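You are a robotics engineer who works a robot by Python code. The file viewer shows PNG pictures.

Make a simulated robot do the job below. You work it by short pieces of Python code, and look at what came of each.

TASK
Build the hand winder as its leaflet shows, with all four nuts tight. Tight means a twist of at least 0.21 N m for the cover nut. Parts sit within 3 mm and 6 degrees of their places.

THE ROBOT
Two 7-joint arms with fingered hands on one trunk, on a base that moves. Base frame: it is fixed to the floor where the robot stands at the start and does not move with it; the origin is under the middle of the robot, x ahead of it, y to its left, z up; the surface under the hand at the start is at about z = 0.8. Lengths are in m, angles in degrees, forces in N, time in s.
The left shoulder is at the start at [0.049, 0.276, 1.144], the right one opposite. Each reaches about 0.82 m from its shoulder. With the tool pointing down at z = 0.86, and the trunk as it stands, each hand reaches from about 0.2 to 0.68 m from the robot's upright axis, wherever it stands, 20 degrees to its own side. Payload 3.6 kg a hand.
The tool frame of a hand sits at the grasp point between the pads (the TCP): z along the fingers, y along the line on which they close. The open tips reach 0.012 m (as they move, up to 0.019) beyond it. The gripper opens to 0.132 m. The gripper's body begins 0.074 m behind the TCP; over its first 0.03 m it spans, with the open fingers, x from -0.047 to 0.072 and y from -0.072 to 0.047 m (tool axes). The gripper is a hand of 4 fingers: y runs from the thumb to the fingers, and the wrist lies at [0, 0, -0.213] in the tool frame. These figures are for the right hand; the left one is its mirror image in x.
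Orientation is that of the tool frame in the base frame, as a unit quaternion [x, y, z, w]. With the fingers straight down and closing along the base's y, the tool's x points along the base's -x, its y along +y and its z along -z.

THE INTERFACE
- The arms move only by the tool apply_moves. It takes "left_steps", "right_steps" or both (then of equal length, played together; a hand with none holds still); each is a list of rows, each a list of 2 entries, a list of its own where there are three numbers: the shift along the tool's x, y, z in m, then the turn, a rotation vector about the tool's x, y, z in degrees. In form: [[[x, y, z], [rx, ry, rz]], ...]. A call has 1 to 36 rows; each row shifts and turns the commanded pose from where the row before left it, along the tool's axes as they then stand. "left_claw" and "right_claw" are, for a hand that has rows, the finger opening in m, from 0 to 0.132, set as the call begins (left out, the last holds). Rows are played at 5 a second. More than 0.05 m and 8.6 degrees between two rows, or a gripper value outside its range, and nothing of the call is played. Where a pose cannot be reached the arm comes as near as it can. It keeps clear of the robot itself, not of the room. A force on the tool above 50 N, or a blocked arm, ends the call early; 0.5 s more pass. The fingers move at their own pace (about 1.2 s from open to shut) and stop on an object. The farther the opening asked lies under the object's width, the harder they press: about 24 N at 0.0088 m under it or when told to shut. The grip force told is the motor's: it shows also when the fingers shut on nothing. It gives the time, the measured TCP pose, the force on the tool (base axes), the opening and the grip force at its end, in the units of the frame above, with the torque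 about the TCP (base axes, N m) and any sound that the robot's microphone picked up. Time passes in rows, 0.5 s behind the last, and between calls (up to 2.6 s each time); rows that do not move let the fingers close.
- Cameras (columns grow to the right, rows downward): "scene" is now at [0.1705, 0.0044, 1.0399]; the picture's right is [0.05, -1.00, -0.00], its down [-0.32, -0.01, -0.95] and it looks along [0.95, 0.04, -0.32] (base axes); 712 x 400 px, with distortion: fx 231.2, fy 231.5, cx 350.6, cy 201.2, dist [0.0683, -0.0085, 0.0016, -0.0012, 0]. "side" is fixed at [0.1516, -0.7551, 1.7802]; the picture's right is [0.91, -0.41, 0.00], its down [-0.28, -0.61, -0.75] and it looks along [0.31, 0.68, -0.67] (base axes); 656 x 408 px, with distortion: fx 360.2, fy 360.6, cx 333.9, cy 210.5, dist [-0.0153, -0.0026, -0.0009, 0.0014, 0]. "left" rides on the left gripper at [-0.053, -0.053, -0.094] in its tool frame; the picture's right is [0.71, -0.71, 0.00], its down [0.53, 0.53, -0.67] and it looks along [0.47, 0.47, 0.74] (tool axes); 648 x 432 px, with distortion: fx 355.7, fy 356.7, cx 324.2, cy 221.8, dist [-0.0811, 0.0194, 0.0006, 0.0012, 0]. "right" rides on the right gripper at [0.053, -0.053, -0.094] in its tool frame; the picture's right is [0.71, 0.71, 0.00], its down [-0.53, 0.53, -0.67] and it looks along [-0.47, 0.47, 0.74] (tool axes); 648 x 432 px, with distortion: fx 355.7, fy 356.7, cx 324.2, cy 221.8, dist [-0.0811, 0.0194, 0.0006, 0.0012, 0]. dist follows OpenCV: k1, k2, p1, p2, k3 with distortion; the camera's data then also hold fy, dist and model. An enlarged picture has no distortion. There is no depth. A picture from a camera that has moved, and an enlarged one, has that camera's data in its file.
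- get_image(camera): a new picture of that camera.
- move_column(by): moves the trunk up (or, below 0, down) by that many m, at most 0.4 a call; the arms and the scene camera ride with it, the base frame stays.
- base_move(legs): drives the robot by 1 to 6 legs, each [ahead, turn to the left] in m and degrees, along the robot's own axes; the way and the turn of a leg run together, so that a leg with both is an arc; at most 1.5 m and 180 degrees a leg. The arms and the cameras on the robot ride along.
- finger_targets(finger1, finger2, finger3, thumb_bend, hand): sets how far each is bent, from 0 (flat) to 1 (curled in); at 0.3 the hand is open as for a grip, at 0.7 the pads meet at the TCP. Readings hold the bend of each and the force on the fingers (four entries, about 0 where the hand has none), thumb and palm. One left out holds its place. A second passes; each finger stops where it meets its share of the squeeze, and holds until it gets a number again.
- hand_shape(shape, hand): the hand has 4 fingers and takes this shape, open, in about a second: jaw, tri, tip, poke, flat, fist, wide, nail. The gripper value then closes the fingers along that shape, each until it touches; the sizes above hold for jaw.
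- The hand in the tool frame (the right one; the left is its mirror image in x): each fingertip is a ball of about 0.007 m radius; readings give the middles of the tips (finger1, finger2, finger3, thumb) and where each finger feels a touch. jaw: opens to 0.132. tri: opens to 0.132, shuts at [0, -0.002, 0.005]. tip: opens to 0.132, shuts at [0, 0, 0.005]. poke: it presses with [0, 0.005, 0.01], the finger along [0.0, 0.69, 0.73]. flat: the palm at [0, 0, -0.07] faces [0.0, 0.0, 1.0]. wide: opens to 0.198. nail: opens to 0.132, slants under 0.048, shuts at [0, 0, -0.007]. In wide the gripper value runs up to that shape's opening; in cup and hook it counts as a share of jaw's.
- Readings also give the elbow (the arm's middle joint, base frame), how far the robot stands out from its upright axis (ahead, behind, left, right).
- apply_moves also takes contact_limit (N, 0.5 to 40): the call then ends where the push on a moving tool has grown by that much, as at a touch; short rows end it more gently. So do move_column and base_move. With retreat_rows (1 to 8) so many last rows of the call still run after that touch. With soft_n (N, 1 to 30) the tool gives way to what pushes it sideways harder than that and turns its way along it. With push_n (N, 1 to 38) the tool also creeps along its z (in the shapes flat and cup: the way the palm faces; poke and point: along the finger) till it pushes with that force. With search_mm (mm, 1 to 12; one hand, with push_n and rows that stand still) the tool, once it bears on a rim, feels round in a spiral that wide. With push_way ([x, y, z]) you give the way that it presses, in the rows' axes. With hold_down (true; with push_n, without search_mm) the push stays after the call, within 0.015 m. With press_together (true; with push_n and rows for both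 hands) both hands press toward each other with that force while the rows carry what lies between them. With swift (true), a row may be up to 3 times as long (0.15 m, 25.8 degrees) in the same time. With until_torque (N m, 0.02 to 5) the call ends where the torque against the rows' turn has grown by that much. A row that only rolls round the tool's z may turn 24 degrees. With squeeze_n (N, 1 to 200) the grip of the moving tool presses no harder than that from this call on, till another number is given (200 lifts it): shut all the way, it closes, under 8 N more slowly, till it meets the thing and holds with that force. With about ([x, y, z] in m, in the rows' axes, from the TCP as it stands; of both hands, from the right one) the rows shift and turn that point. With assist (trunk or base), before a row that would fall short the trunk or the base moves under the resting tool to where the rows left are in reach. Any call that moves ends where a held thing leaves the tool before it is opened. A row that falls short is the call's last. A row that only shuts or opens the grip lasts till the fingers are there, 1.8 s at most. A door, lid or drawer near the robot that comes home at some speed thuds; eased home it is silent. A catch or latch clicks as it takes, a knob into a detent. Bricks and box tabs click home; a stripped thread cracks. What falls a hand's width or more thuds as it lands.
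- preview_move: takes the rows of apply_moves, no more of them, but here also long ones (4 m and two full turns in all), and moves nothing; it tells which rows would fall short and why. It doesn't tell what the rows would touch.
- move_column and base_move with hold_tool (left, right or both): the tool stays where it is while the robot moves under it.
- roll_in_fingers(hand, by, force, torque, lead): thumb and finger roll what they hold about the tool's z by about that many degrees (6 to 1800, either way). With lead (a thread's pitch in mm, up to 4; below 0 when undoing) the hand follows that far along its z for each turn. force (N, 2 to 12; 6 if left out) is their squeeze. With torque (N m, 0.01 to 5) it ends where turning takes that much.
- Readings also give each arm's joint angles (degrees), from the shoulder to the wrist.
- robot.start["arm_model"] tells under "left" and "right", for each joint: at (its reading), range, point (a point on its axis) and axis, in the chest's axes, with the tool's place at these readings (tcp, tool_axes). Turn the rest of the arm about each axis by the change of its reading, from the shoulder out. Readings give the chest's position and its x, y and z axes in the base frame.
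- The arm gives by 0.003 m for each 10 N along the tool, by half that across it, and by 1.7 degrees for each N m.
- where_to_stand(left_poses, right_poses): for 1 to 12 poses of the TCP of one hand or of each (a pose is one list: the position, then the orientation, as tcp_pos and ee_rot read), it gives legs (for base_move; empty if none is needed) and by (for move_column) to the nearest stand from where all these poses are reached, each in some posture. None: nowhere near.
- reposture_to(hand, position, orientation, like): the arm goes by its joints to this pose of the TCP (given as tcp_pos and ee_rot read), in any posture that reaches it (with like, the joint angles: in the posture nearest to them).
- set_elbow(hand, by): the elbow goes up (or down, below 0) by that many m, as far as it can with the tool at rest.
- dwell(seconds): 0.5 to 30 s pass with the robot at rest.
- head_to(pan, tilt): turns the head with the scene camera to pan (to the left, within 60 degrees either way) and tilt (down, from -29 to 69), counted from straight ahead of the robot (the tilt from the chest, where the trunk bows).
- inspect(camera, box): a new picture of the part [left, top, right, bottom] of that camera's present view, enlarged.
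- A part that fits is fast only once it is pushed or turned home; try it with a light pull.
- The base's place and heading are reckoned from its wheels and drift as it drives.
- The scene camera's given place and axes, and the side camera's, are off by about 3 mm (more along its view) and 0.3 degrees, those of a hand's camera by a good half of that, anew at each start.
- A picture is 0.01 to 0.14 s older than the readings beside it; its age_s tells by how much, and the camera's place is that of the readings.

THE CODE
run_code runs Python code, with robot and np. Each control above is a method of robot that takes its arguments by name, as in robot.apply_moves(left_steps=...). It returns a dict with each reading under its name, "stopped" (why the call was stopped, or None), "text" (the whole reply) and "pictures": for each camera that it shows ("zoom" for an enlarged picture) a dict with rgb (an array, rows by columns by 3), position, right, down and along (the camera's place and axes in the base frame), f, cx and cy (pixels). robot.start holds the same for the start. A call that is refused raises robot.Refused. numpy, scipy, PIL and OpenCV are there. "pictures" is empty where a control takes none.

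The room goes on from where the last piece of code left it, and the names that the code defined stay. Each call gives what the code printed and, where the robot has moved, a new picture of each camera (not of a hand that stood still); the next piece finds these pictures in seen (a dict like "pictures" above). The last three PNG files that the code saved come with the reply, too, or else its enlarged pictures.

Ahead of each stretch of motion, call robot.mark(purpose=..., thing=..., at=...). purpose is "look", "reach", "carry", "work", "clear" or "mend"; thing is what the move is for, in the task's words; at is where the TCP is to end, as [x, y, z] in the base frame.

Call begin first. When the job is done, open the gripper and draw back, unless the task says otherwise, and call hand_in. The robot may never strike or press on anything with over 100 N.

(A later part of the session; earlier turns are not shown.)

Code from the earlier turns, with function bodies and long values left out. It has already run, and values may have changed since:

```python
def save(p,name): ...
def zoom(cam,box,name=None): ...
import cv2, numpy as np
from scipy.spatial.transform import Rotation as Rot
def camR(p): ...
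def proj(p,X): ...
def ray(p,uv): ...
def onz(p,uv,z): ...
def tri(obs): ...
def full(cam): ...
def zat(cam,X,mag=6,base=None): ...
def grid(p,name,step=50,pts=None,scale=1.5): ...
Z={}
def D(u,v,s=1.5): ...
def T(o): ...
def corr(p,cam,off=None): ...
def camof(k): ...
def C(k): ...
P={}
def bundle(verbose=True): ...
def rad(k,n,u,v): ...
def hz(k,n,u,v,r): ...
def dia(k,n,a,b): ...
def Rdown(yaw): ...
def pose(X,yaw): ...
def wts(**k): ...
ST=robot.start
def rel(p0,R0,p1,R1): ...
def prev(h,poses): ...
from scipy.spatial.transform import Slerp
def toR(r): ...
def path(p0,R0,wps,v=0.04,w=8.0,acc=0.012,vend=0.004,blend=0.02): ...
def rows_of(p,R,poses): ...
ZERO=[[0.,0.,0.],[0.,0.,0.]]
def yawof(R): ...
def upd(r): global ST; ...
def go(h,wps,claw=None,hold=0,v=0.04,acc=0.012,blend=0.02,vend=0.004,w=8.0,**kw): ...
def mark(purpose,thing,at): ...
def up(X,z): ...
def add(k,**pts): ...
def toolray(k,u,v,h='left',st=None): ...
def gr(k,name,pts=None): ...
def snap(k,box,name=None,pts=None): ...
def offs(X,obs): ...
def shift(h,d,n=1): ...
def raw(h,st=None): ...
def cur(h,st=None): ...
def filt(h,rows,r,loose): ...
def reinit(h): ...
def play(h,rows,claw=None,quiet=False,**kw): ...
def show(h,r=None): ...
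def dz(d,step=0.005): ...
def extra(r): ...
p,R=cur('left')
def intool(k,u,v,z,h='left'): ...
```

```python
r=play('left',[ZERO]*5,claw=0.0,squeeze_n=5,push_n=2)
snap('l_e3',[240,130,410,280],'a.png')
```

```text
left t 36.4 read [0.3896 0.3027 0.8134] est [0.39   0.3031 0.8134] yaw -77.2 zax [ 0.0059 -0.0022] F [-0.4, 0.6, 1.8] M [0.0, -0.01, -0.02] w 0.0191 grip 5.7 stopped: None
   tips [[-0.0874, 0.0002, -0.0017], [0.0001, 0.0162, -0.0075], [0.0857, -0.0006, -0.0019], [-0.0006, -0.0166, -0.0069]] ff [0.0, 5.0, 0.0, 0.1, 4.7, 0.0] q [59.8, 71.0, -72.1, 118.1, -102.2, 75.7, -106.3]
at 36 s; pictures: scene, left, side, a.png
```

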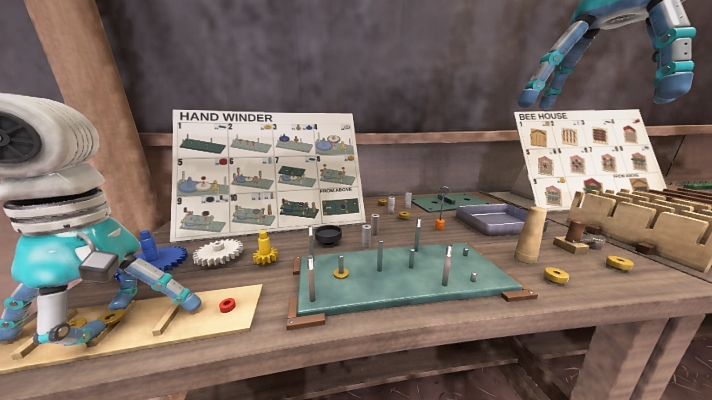

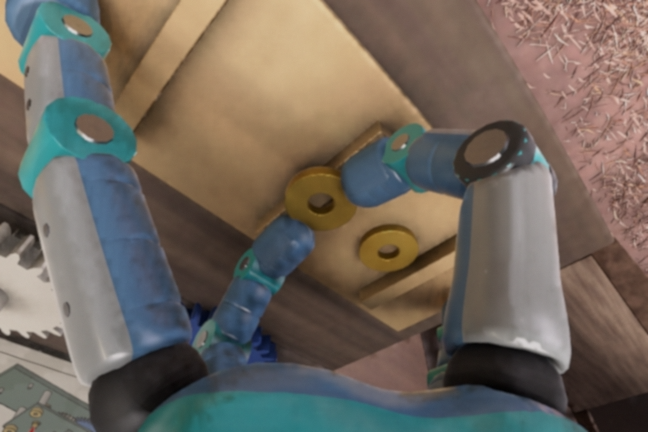

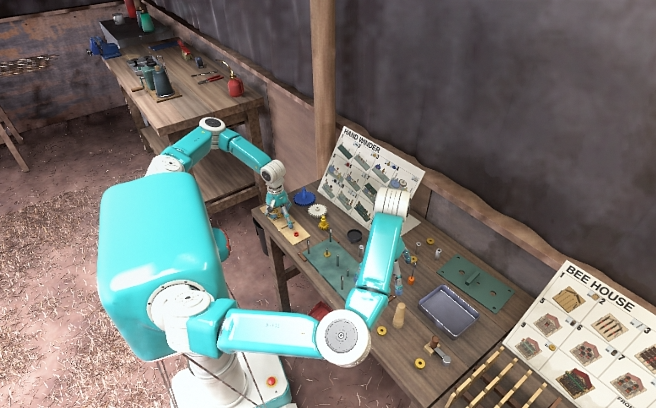

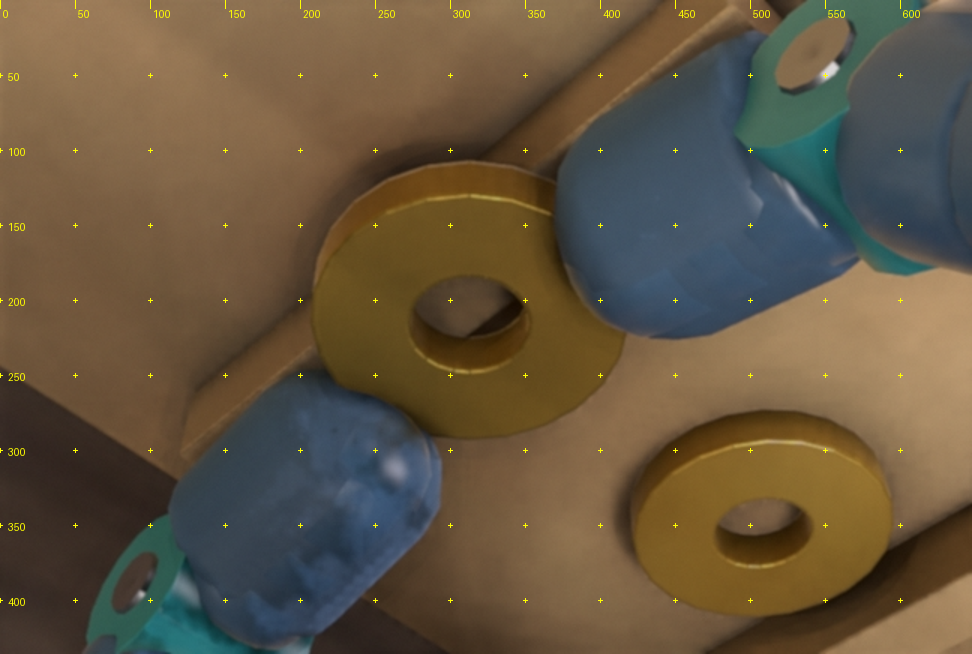

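```python
p,R=cur('left')
mark('carry','washer',up(P['A3'],0.838))
Y3=-62.6
r=go('left',[(up(p,0.912),-77.3),(up(P['A3'],0.912),Y3),(up(P['A3'],0.857),Y3)],blend=0.025,v=0.035,acc=0.006,vend=0.003)
snap('l_f1',[240,110,410,260],'a.png'); Z['sc_f1']=zat('scene',P['A3']); gr('sc_f1','b.png',[P['A3']]); Z['r_f1']=zat('right',P['A3']); gr('r_f1','c.png',[P['A3']])
```

```text
left t 41.6 read [ 0.5027 -0.0797  0.8546] est [ 0.5029 -0.0799  0.8552] yaw -62.8 zax [-0.0062  0.0014] F [0.0, -0.3, 0.1] M [0.01, 0.02, 0.0] w 0.0192 grip 4.8 stopped: None
   tips [[-0.0793, -0.0004, 0.0024], [0.0005, 0.0154, -0.0071], [0.0788, -0.0001, 0.0024], [-0.0006, -0.0166, -0.0069]] ff [0.0, 3.8, 0.0, 0.0, 3.9, 0.0] q [90.4, -1.1, -74.8, 42.3, -94.2, 84.5, -92.4]
at 42 s; pictures: scene, left, side, a.png, b.png, c.png
```

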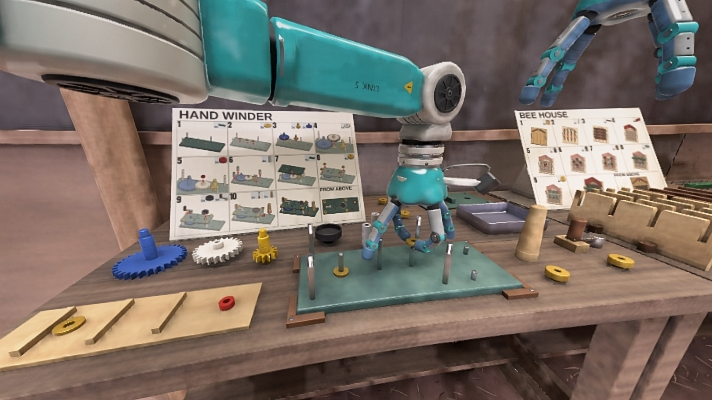

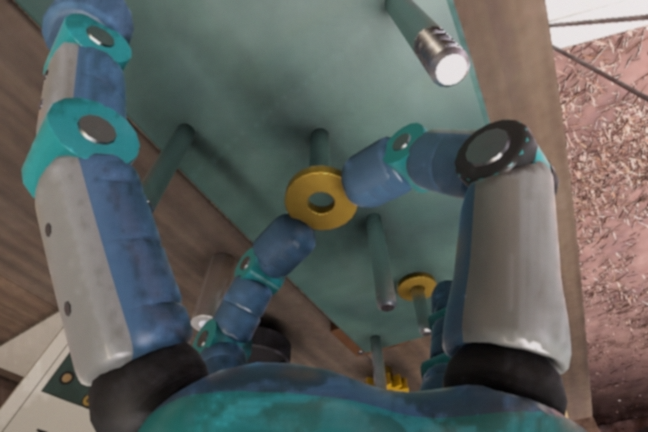

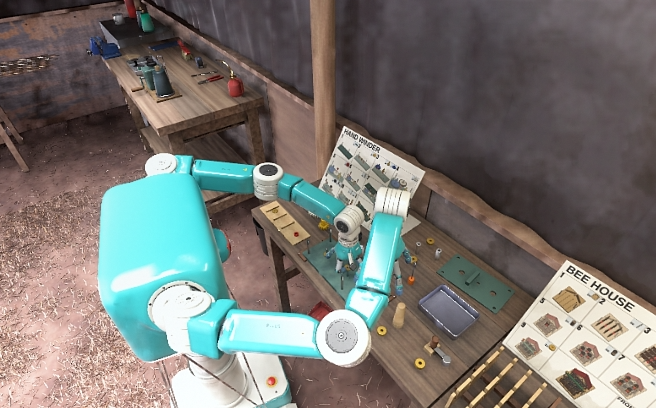

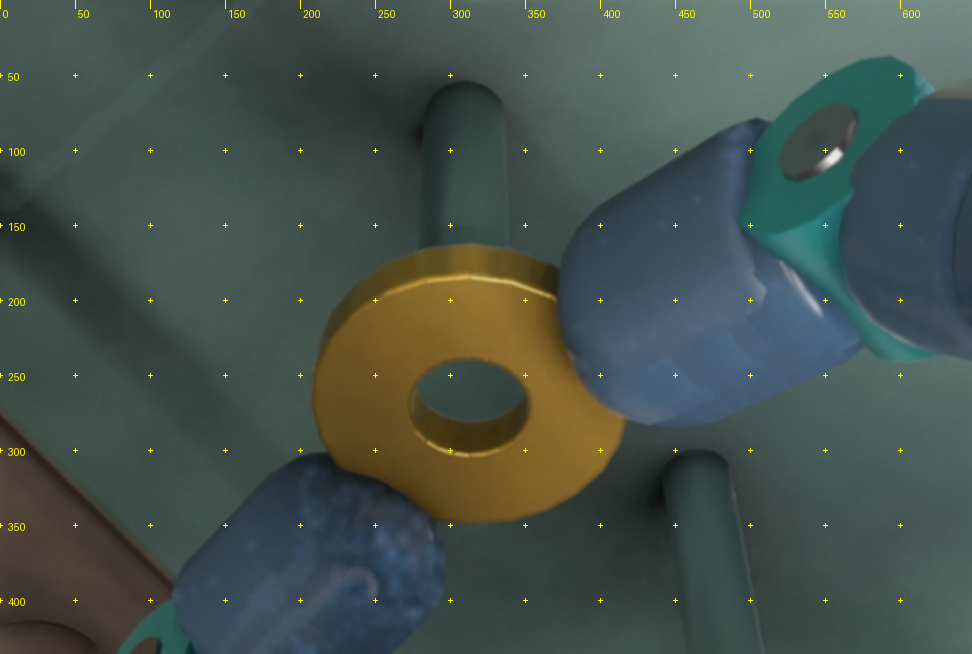

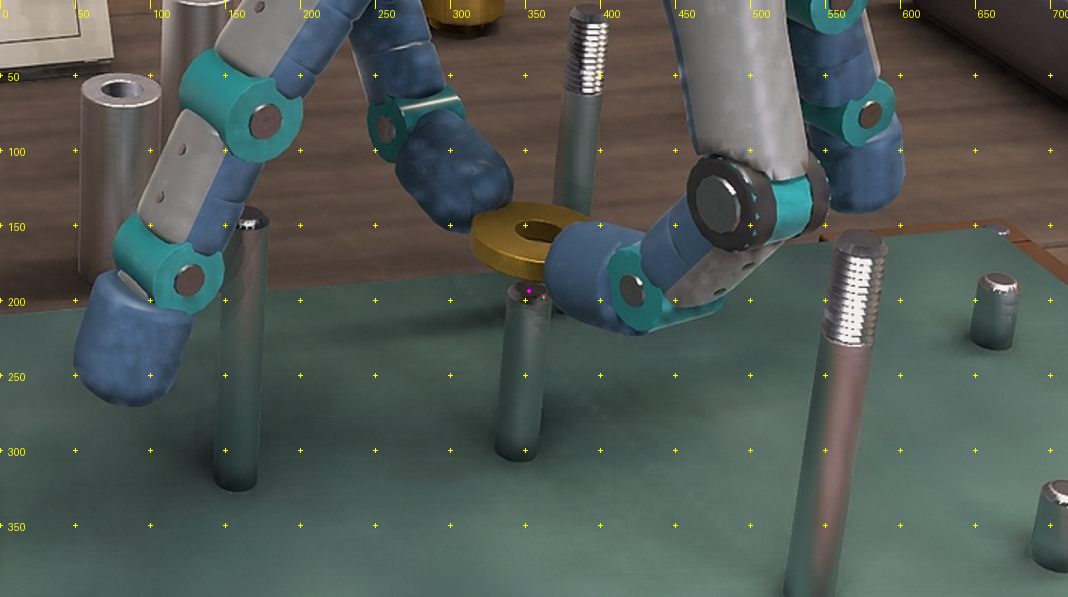

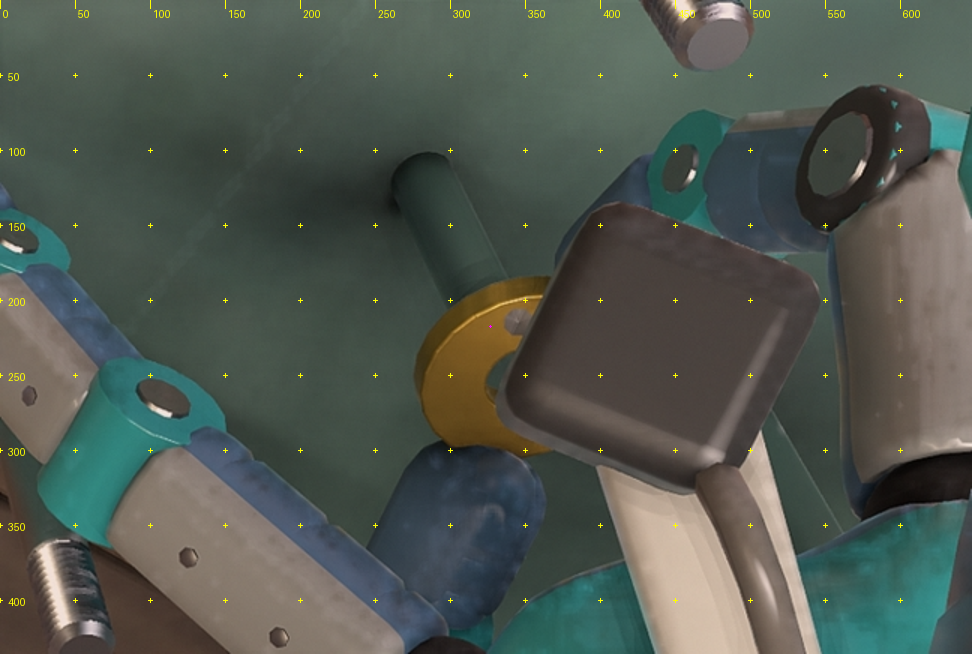

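```python
dl=offs(P['A3'],[('l_f1',(469,407),(465.5,240)),('sc_f1',(537,231),(528,293))])
r=play('left',shift('left',dl)+dz(0.010,0.002)+dz(0.008,0.004),contact_limit=4)
snap('l_f2',[240,110,410,260],'a.png'); Z['sc_f2']=zat('scene',P['A3']); gr('sc_f2','b.png')
```

```text
l_f1 n [-0.9505  0.3106] mm -0.37
    sc_f1 n [0.2421 0.9702] mm 0.53
    shift mm [0.5269 0.4197]
left t 43.6 read [ 0.504  -0.079   0.8376] est [ 0.5036 -0.0793  0.8373] yaw -62.8 zax [-0.0062  0.0014] F [0.7, 1.2, 0.6] M [0.0, -0.03, 0.02] w 0.0192 grip 5.3 stopped: None
   tips [[-0.0793, -0.0004, 0.0024], [0.0005, 0.0154, -0.0071], [0.0788, -0.0001, 0.0024], [-0.0006, -0.0166, -0.0069]] ff [0.0, 4.1, 0.0, 0.0, 3.9, 0.1] q [89.0, -2.4, -75.7, 40.1, -94.8, 82.9, -93.5]
at 44 s; pictures: scene, left, side, a.png, b.png
```

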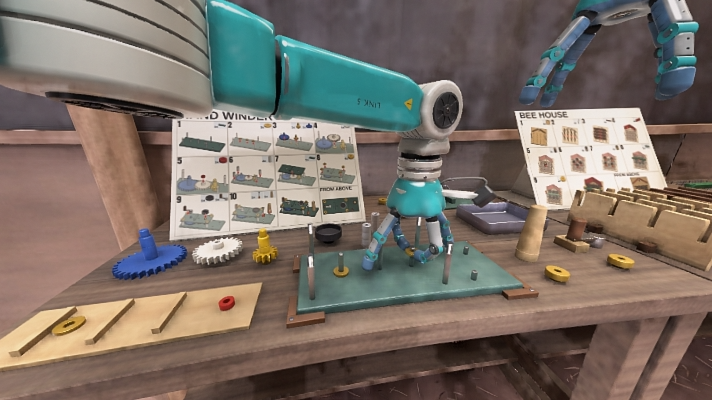

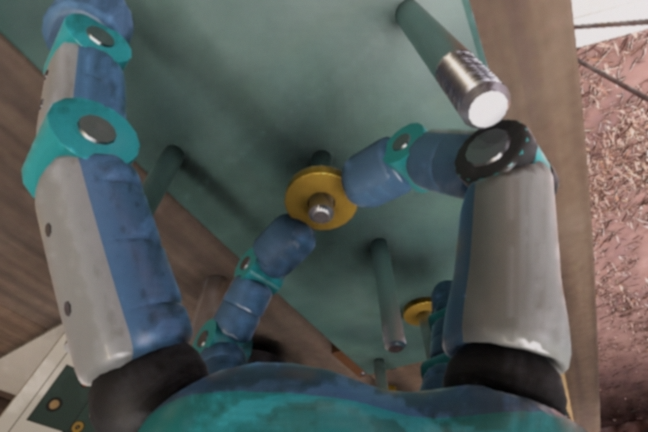

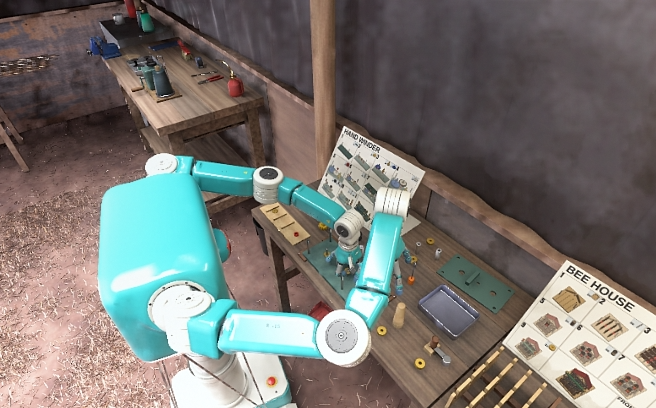

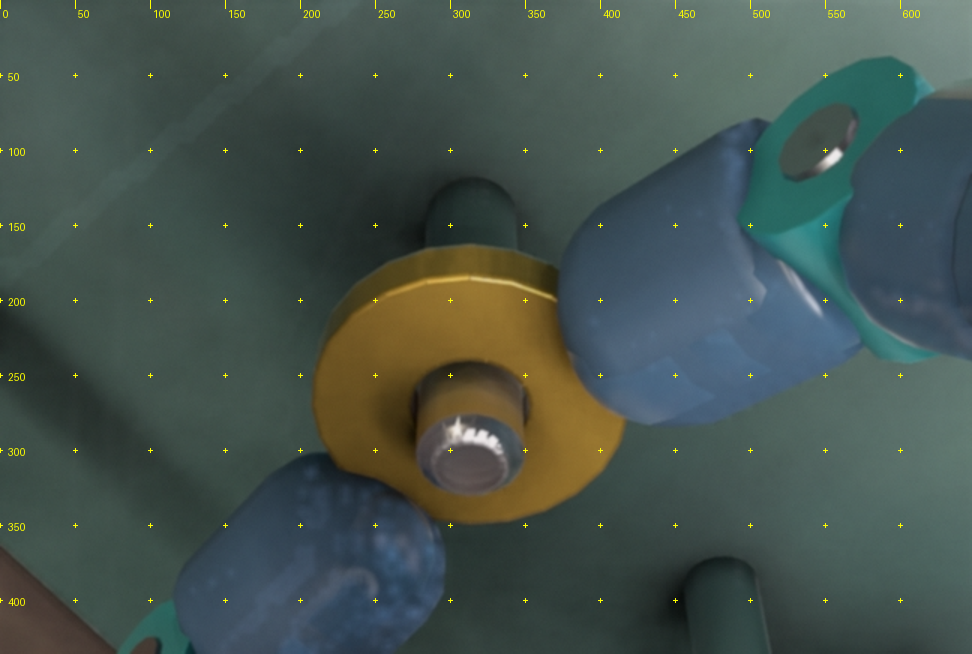

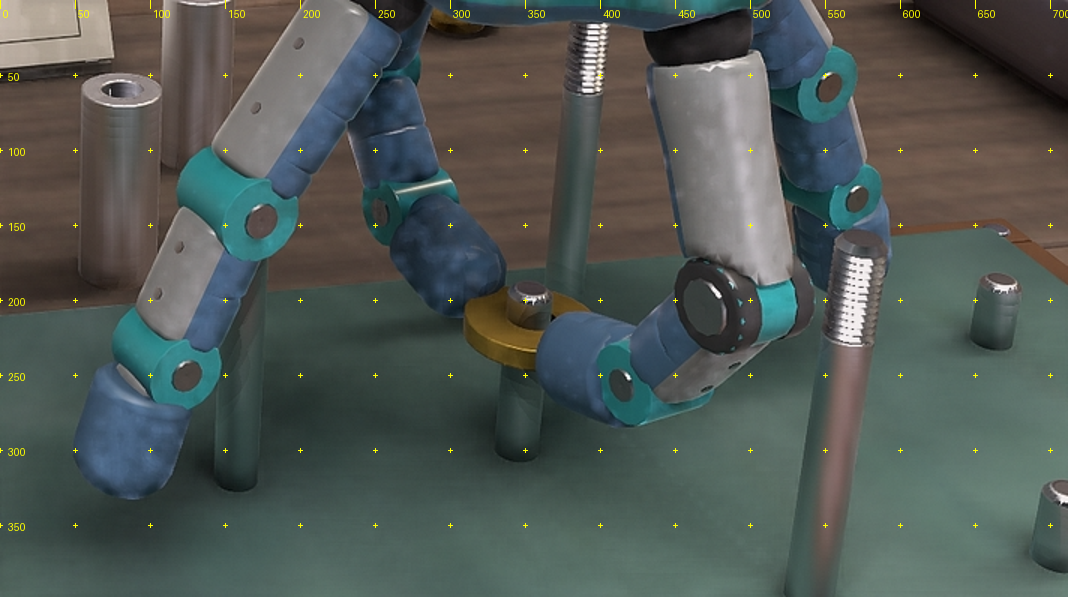

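```python
U=np.array([np.cos(np.radians(-77.6)),np.sin(np.radians(-77.6)),0]); V=np.array([-U[1],U[0],0])
W3=np.array([0.3830,0.3430,0.8102])
for nm,k,u,v,z in [('corner','sd_w',121,236,.801),('edge','sd_w',400,115,.801),('edge','l_a2',700,557,.801),('edge','l_a2',100,557,.801),('board','sd_w',201,220,.806),('board','sd_w',360,150,.806)]:
    X=onz(C(k),D(u,v),z); print(nm,X,'u,v from W3',(X-W3)@U,(X-W3)@V)
print((P['W1']-W3)@U,(P['W1']-W3)@V)
```

```text
corner [0.2957 0.3979 0.801 ] u,v from W3 -0.07237124073103708 -0.07343422088549394
edge [0.431 0.426 0.801] u,v from W3 -0.07078427113923005 0.064750619915416
edge [0.4125 0.4263 0.801 ] u,v from W3 -0.07500778155771769 0.046663226969920917
edge [0.6139 0.4696 0.801 ] u,v from W3 -0.07409672823953946 0.252721668898974
board [0.3291 0.3878 0.806 ] u,v from W3 -0.055324065187101444 -0.04298874179648076
board [0.4059 0.4041 0.806 ] u,v from W3 -0.05479542911180718 0.035516906790423915
0.10280946727989443 -0.003037956324905938
at 44 s; pictures: none, as the robot has not moved
```

```python
p,R=cur('left')
mark('clear','washer',up(p,0.91))
r=play('left',[ZERO]*2,claw=0.034,quiet=True)
RT=Rdown(-77.5)*Rot.from_euler('y',-5,degrees=True)
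mark('reach','washer',up(W3,0.806))
r=go('left',[(up(p,0.912),R),(up([0.40,0.28],0.912),RT),(up(W3,0.86),RT),(up(W3,0.822),RT)],blend=0.025,v=0.045)
snap('l_g1',[220,90,430,270],'a.png',[W3]); Z['sc_g3']=zat('scene',P['A3']); gr('sc_g3','b.png'); Z['sd_g1']=zat('side',W3,6); gr('sd_g1','c.png')
```

```text
left t 49.1 read [0.3823 0.3425 0.8206] est [0.3825 0.3426 0.821 ] yaw -77.6 zax [ 0.0194 -0.0875] F [0.1, -0.2, 0.3] M [0.03, -0.03, -0.04] w 0.0342 grip 0.1 stopped: None
   tips [[-0.0957, -0.0002, -0.0104], [-0.0001, 0.0232, -0.0069], [0.094, -0.0002, -0.0073], [-0.0001, -0.0249, -0.0072]] ff [0.0, 0.0, 0.0, 0.0, 0.1, 0.1] q [53.4, 80.0, -66.7, 119.0, -97.6, 69.6, -116.3]
at 49 s; pictures: scene, left, side, a.png, b.png, c.png
```

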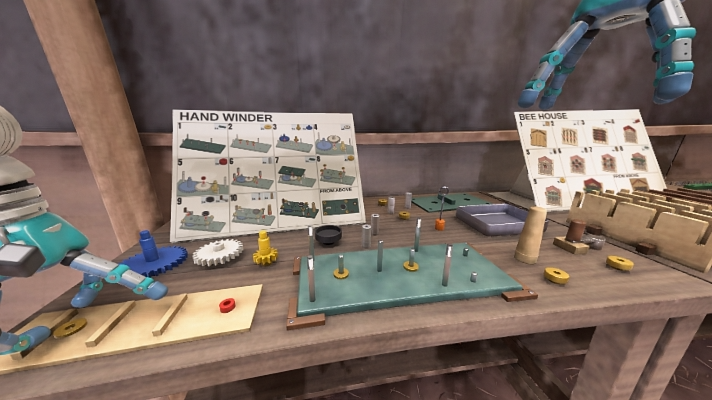

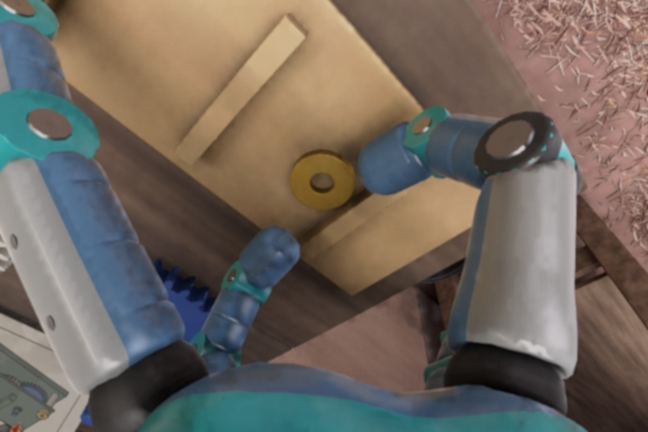

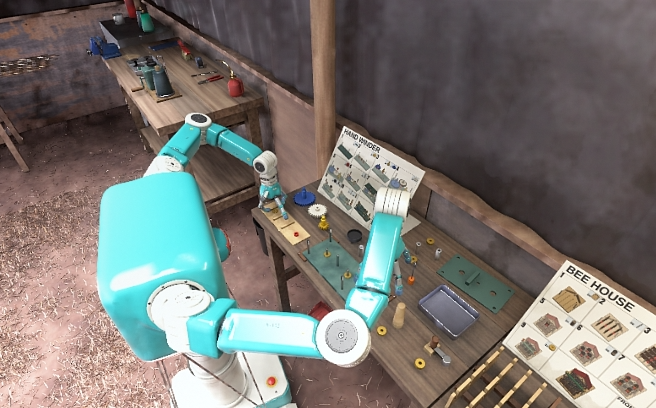

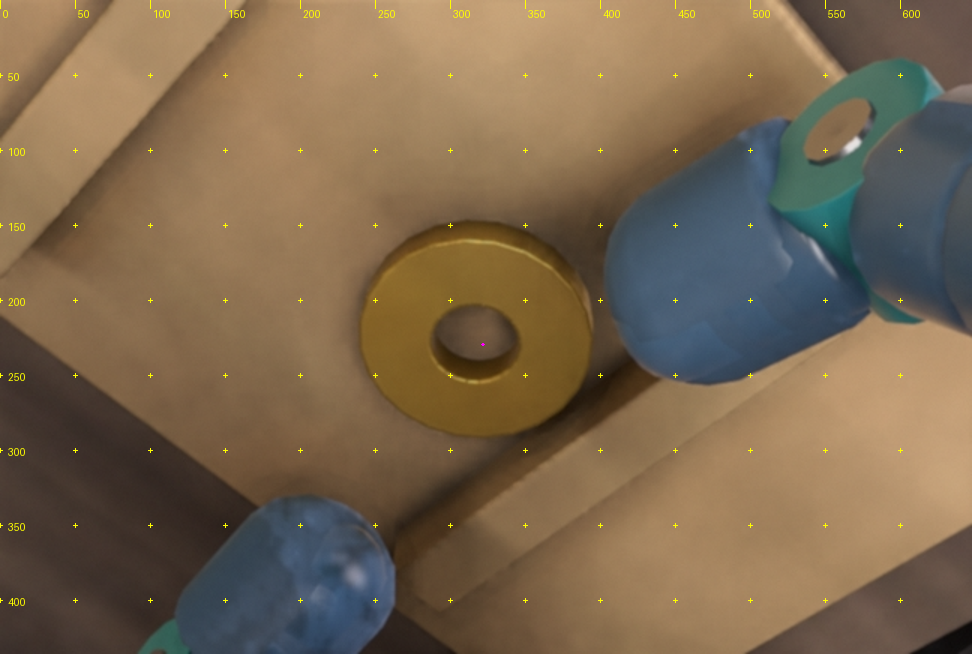

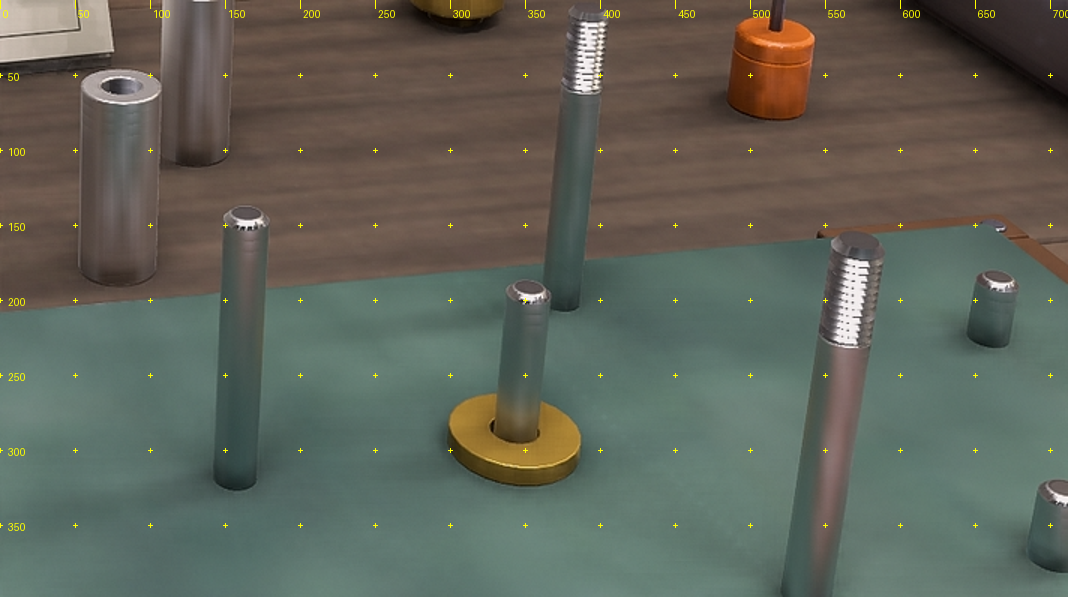

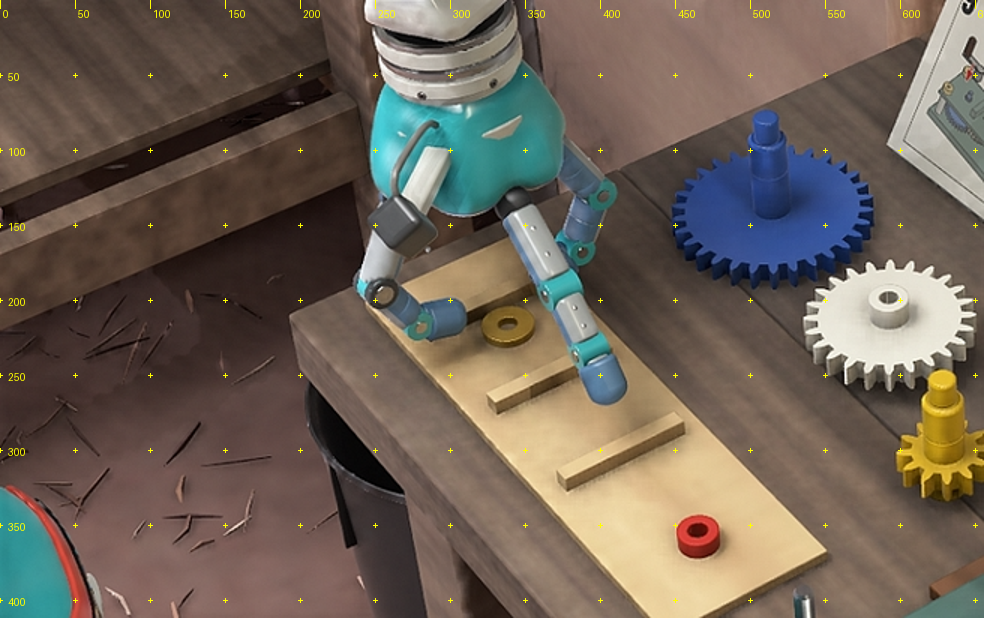

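```python
p,R=cur('left')
for nm,u,v,z in [('W3',476,343,.8102),('near',402,573,.8142),('near',670,385,.8142),('far',440,610,.8142),('far',843,336,.8142)]:
    t,X=intool('l_g1',u,v,z); print(nm,t,X,(X-W3)@U,(X-W3)@V)
```

```text
W3 [0.0009 0.0014 0.0107] [0.3838 0.3429 0.8102] 0.0002826661358656707 0.0007977836938912035
near [0.0151 0.0276 0.0055] [0.4063 0.3628 0.8142] -0.014360553691666849 0.026997453974946926
near [ 0.0156 -0.0115  0.0054] [0.368  0.3548 0.8142] -0.014760806572539718 -0.012071029296761687
far [0.0221 0.0286 0.0048] [0.4057 0.3699 0.8142] -0.021366164382502804 0.027953254721966952
far [ 0.0223 -0.0273  0.0048] [0.3511 0.358  0.8142] -0.021489738104350935 -0.027947417722925274
at 49 s; pictures: none, as the robot has not moved
```

```python
r=go('left',[(np.array([0.3838,0.3426,0.8075]),R)],v=0.008,acc=0.003,vend=0.002,quiet=True)
r=play('left',[ZERO]*3,push_n=3)
snap('l_g2',[240,130,410,280],'a.png')
if r['left_finger forces'][0]<0.5 and r['left_finger forces'][2]<0.5 and r['left_finger forces'][1]+r['left_finger forces'][4]>0.4:
    r=play('left',[ZERO]*5,claw=0.0,squeeze_n=5,push_n=3)
    snap('l_g3',[240,130,410,280],'b.png')
```

```text
left t 51.4 read [0.3835 0.3418 0.8055] est [0.3836 0.3424 0.8055] yaw -77.6 zax [ 0.0207 -0.0859] F [0.1, 0.7, 1.6] M [-0.01, 0.0, -0.01] w 0.0345 grip 0.0 stopped: None
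   tips [[-0.0957, -0.0002, -0.0104], [-0.0001, 0.0232, -0.0069], [0.094, -0.0002, -0.0073], [-0.0001, -0.0249, -0.0072]] ff [0.1, 1.3, 0.0, 0.1, 0.3, 0.0] q [52.1, 78.4, -67.5, 117.4, -99.5, 68.4, -116.5]
left t 53.3 read [0.3834 0.3416 0.8051] est [0.3835 0.3422 0.8051] yaw -77.6 zax [ 0.0194 -0.0875] F [1.7, -0.1, 2.9] M [-0.02, 0.02, 0.0] w 0.021 grip 5.0 stopped: None
   tips [[-0.083, -0.0005, -0.0001], [-0.0002, 0.0165, -0.0079], [0.0858, -0.0001, -0.0016], [0.0006, -0.0168, -0.0085]] ff [0.2, 4.4, 0.3, 0.1, 4.7, 0.1] q [52.1, 78.3, -67.5, 117.3, -99.5, 68.4, -116.5]
at 53 s; pictures: scene, left, side, a.png, b.png
```

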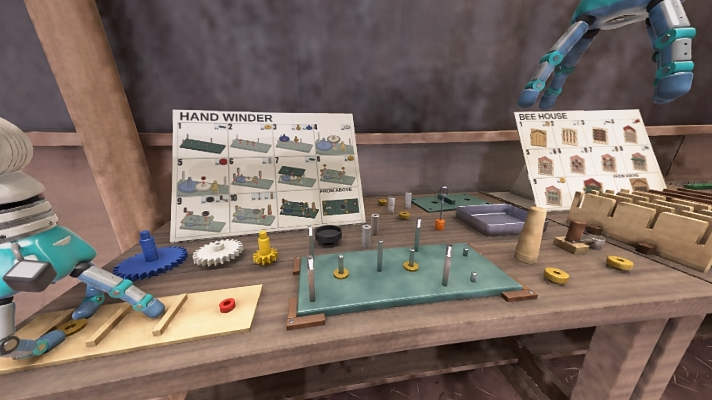

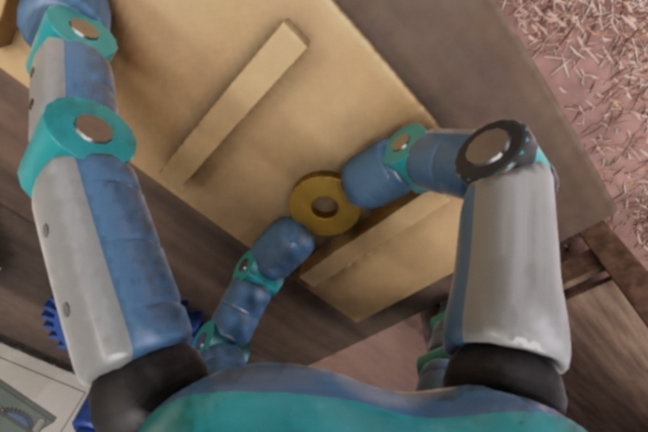

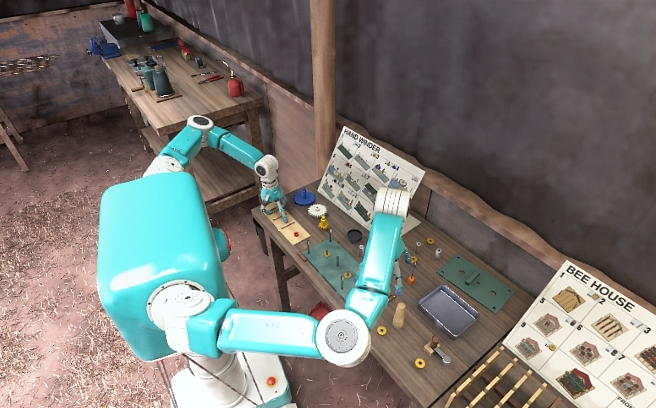

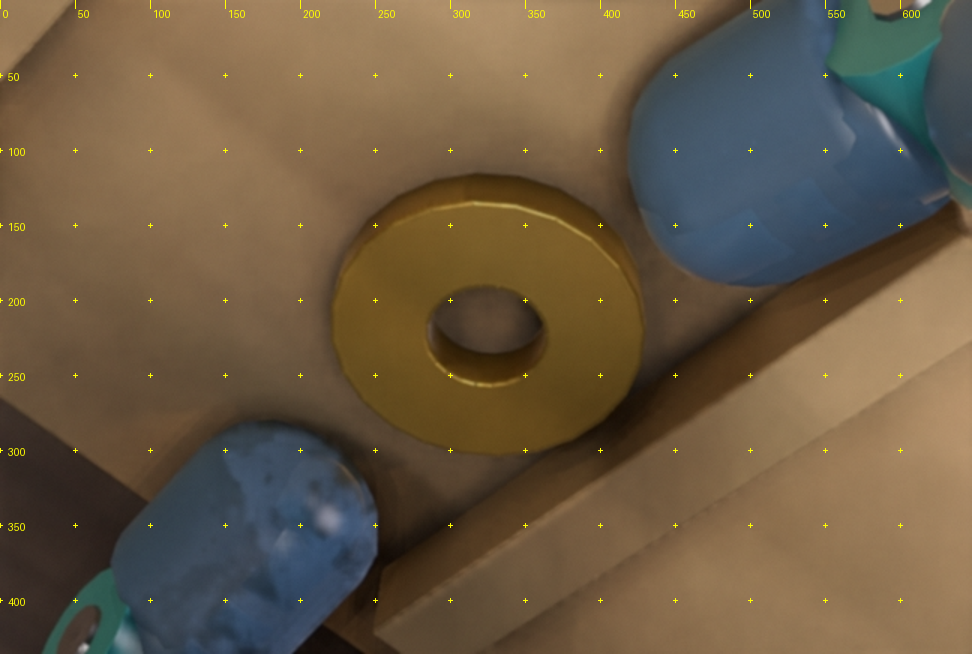

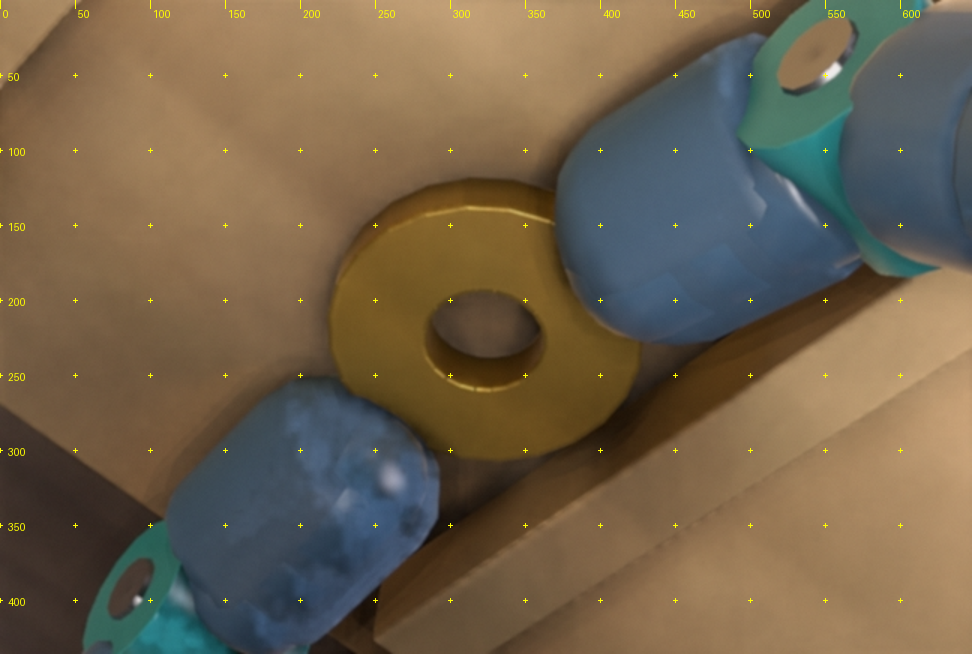

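```python
p,R=cur('left')
mark('carry','washer',up(P['A2'],0.838))
RT2=Rdown(-35)*Rot.from_euler('y',-5,degrees=True)
r=go('left',[(up(p,0.917),R),(up(P['A2'],0.917),RT2),(up(P['A2'],0.877),RT2)],blend=0.025,v=0.035,acc=0.006,vend=0.003)
snap('l_h1',[240,110,410,260],'a.png'); Z['sc_h1']=zat('scene',P['A2']); gr('sc_h1','b.png',[P['A2']])
```

```text
left t 58.1 read [ 0.4941 -0.0279  0.8751] est [ 0.4934 -0.0279  0.8756] yaw -35.0 zax [ 0.071  -0.0538] F [-0.6, 0.5, -0.7] M [-0.03, -0.01, -0.01] w 0.0181 grip 5.0 stopped: None
   tips [[-0.0781, -0.0005, 0.0013], [-0.0005, 0.0158, -0.0061], [0.0839, -0.0005, 0.001], [0.0009, -0.0158, -0.0076]] ff [0.0, 4.6, 0.0, 0.1, 4.4, 0.0] q [84.1, 15.0, -71.5, 70.7, -101.3, 84.5, -53.9]
at 58 s; pictures: scene, left, side, a.png, b.png
```

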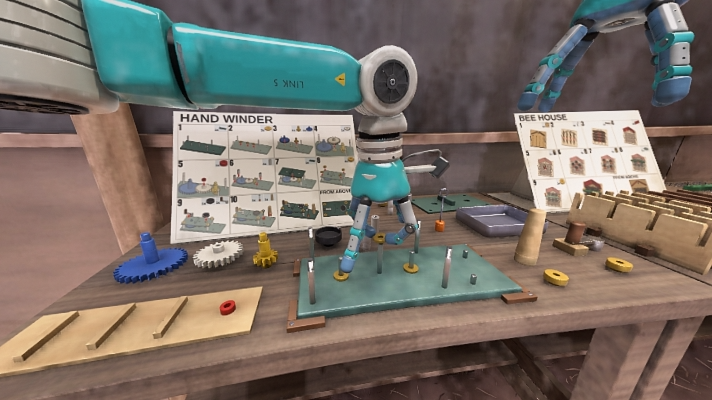

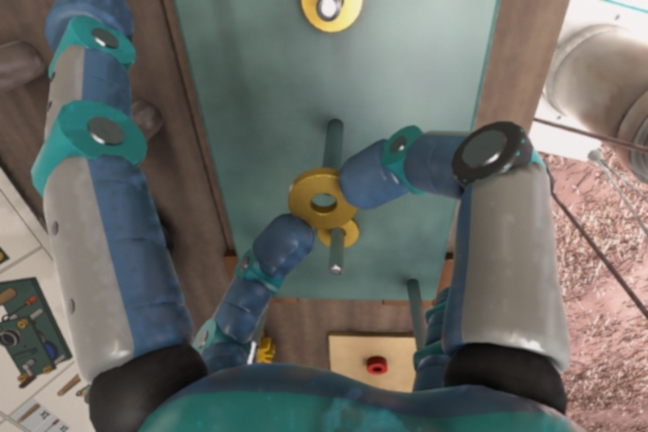

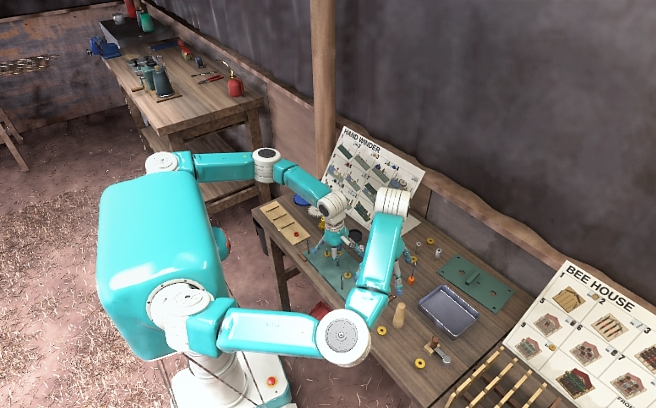

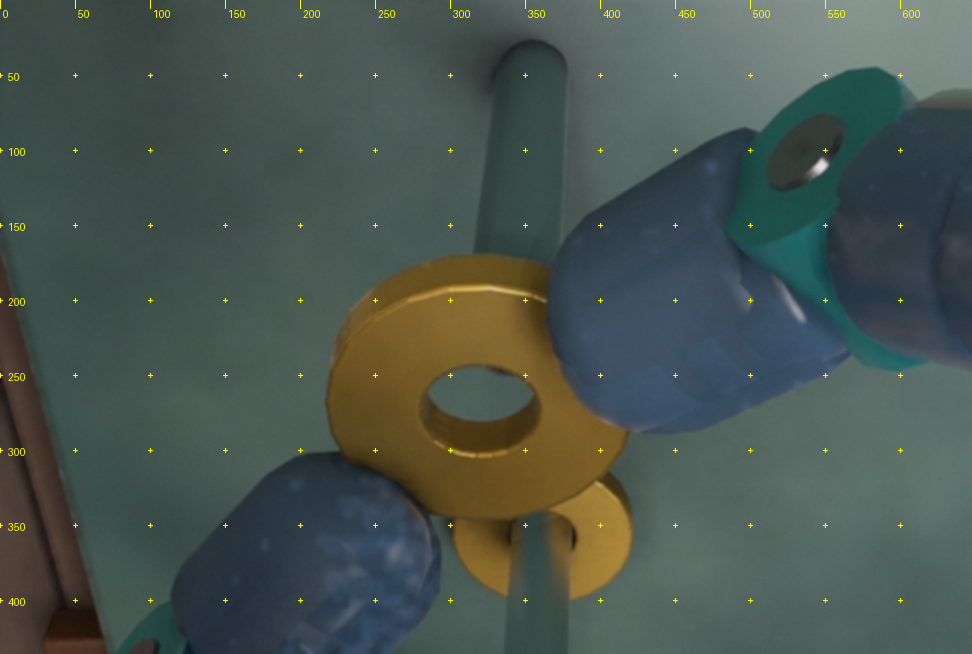

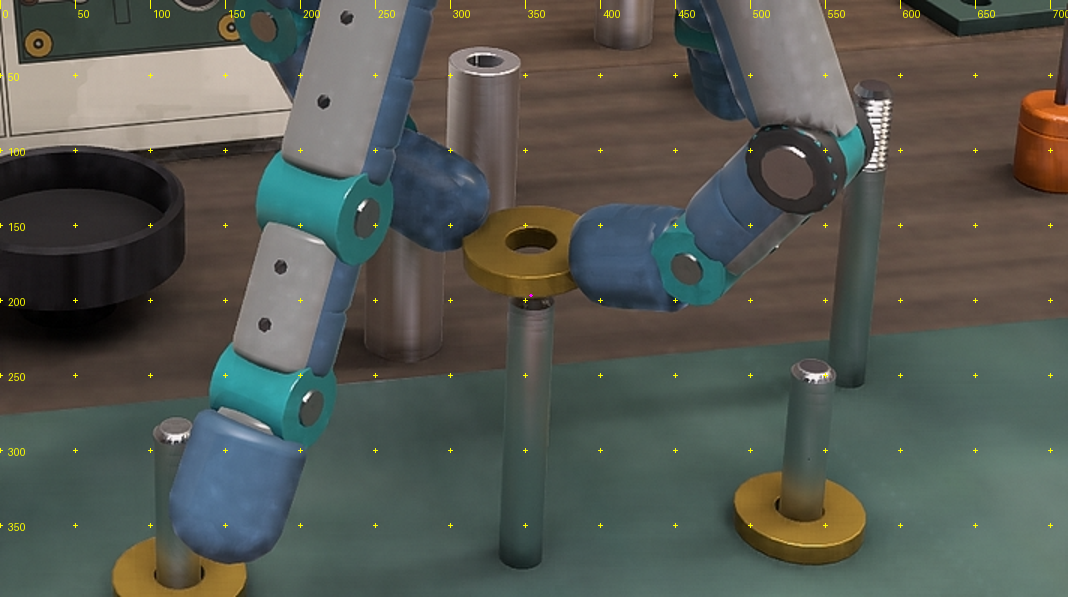

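```python
dl=offs(P['A2'],[('l_h1',(481,410),(518,240)),('sc_h1',(531,240),(530.5,320))])
p,R=cur('left')
r=play('left',rows_of(p,R,[(p+dl*i/3,Slerp([0,3],Rot.concatenate([R,Rdown(-35)]))(i)) for i in (1,2,3)])+[ZERO])
snap('l_h2',[240,110,410,260],'a.png'); Z['sc_h2']=zat('scene',P['A2']); gr('sc_h2','b.png',[P['A2']])
```

```text
l_h1 n [-0.9962 -0.0871] mm 1.67
    sc_h1 n [0.0937 0.9956] mm -0.54
    shift mm [-1.6466 -0.3835]
left t 59.2 read [ 0.4909 -0.0289  0.8749] est [ 0.4914 -0.0285  0.8753] yaw -34.7 zax [0.0012 0.0038] F [0.3, 0.1, 0.3] M [0.02, -0.01, 0.0] w 0.0181 grip 4.7 stopped: None
   tips [[-0.0781, -0.0005, 0.0013], [-0.0005, 0.0158, -0.0061], [0.0839, -0.0005, 0.001], [0.0009, -0.0158, -0.0076]] ff [0.0, 4.5, 0.0, 0.0, 4.5, 0.0] q [85.5, 11.7, -71.5, 63.8, -98.1, 88.3, -56.8]
at 59 s; pictures: scene, left, side, a.png, b.png
```

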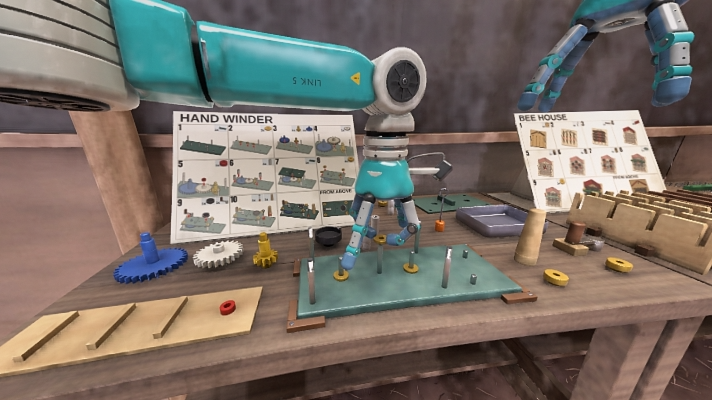

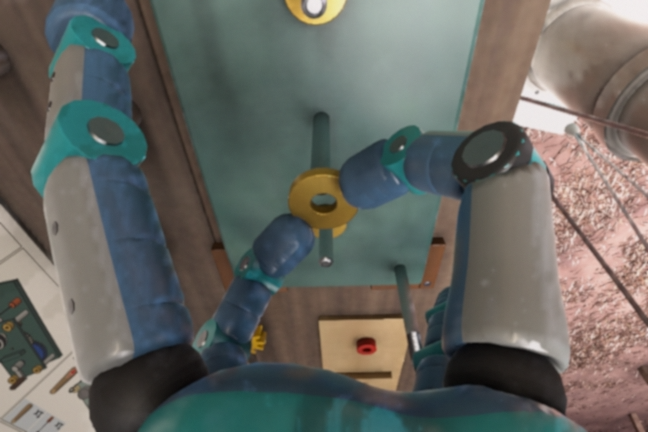

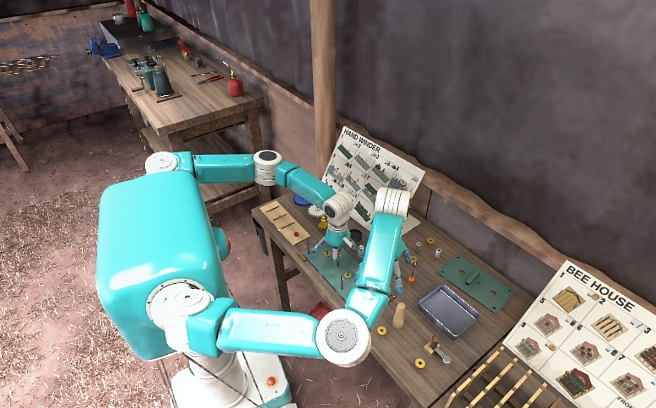

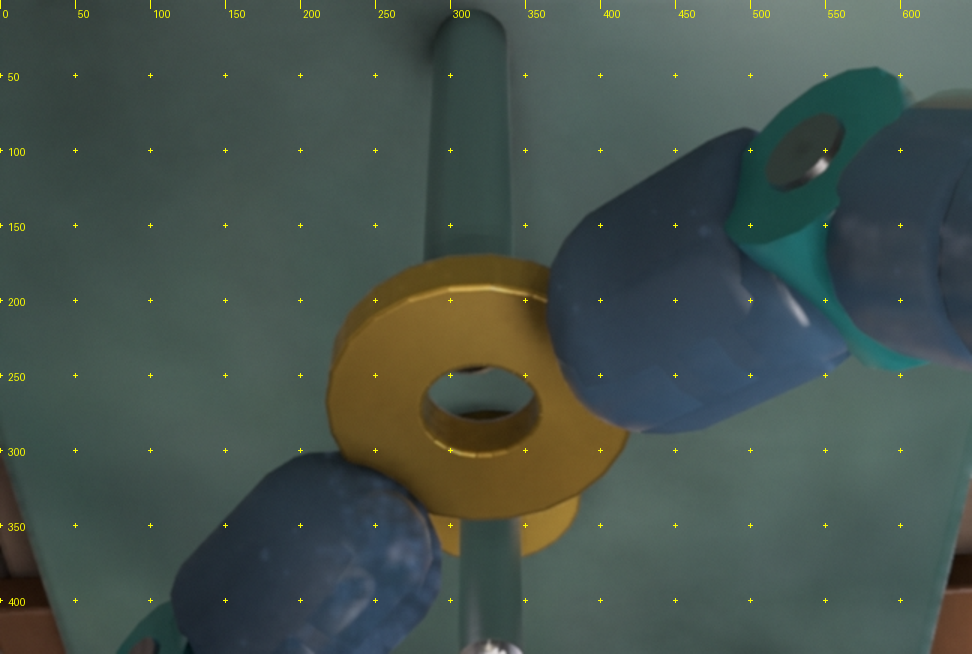

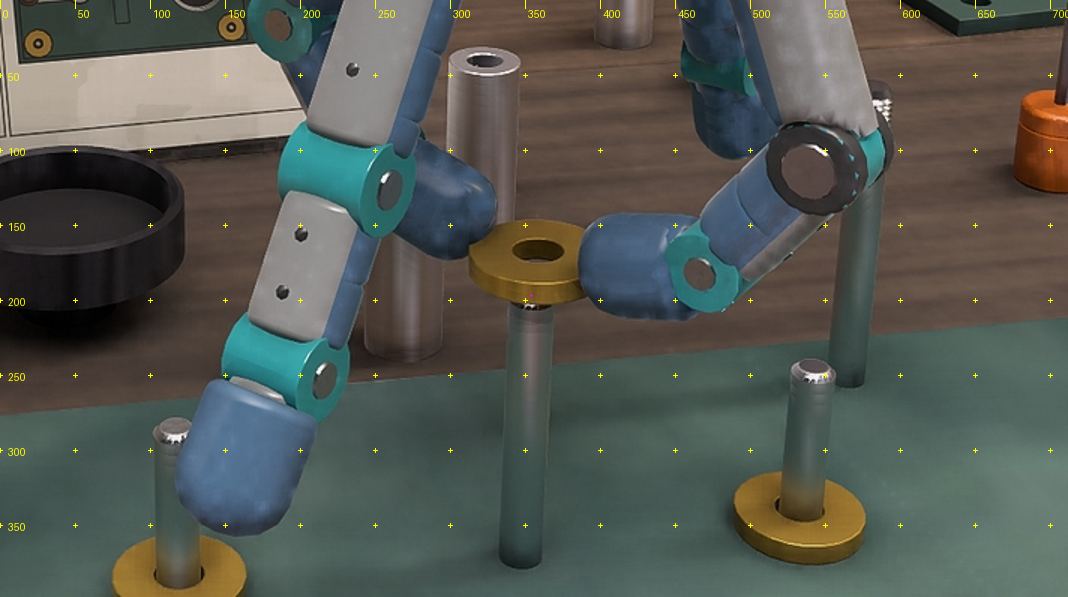

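```python
dl=offs(P['A2'],[('l_h2',(481,410),(468,240)),('sc_h2',(537.5,250),(529.5,320))])
r=play('left',shift('left',dl)+dz(0.010,0.002)+dz(0.034,0.005),contact_limit=4)
snap('l_h3',[240,110,410,260],'a.png'); Z['sc_h3']=zat('scene',P['A2']-[0,0,.02]); gr('sc_h3','b.png')
```

```text
l_h2 n [-0.9843 -0.1768] mm -1.22
    sc_h2 n [0.0974 0.9952] mm 0.83
    shift mm [1.1116 0.7231]
left t 62.3 read [ 0.4933 -0.0278  0.8317] est [ 0.4928 -0.0278  0.8314] yaw -34.7 zax [0.0012 0.0038] F [-1.0, 0.0, -0.3] M [0.01, 0.0, -0.03] w 0.0177 grip 4.4 stopped: None
   tips [[-0.0781, -0.0005, 0.0013], [-0.0001, 0.0149, -0.007], [0.0839, -0.0005, 0.001], [0.0009, -0.0158, -0.0076]] ff [0.1, 3.8, 0.0, 0.1, 3.8, 0.0] q [82.1, 9.7, -74.1, 60.9, -100.3, 84.2, -58.3]
at 62 s; pictures: scene, left, side, a.png, b.png
```

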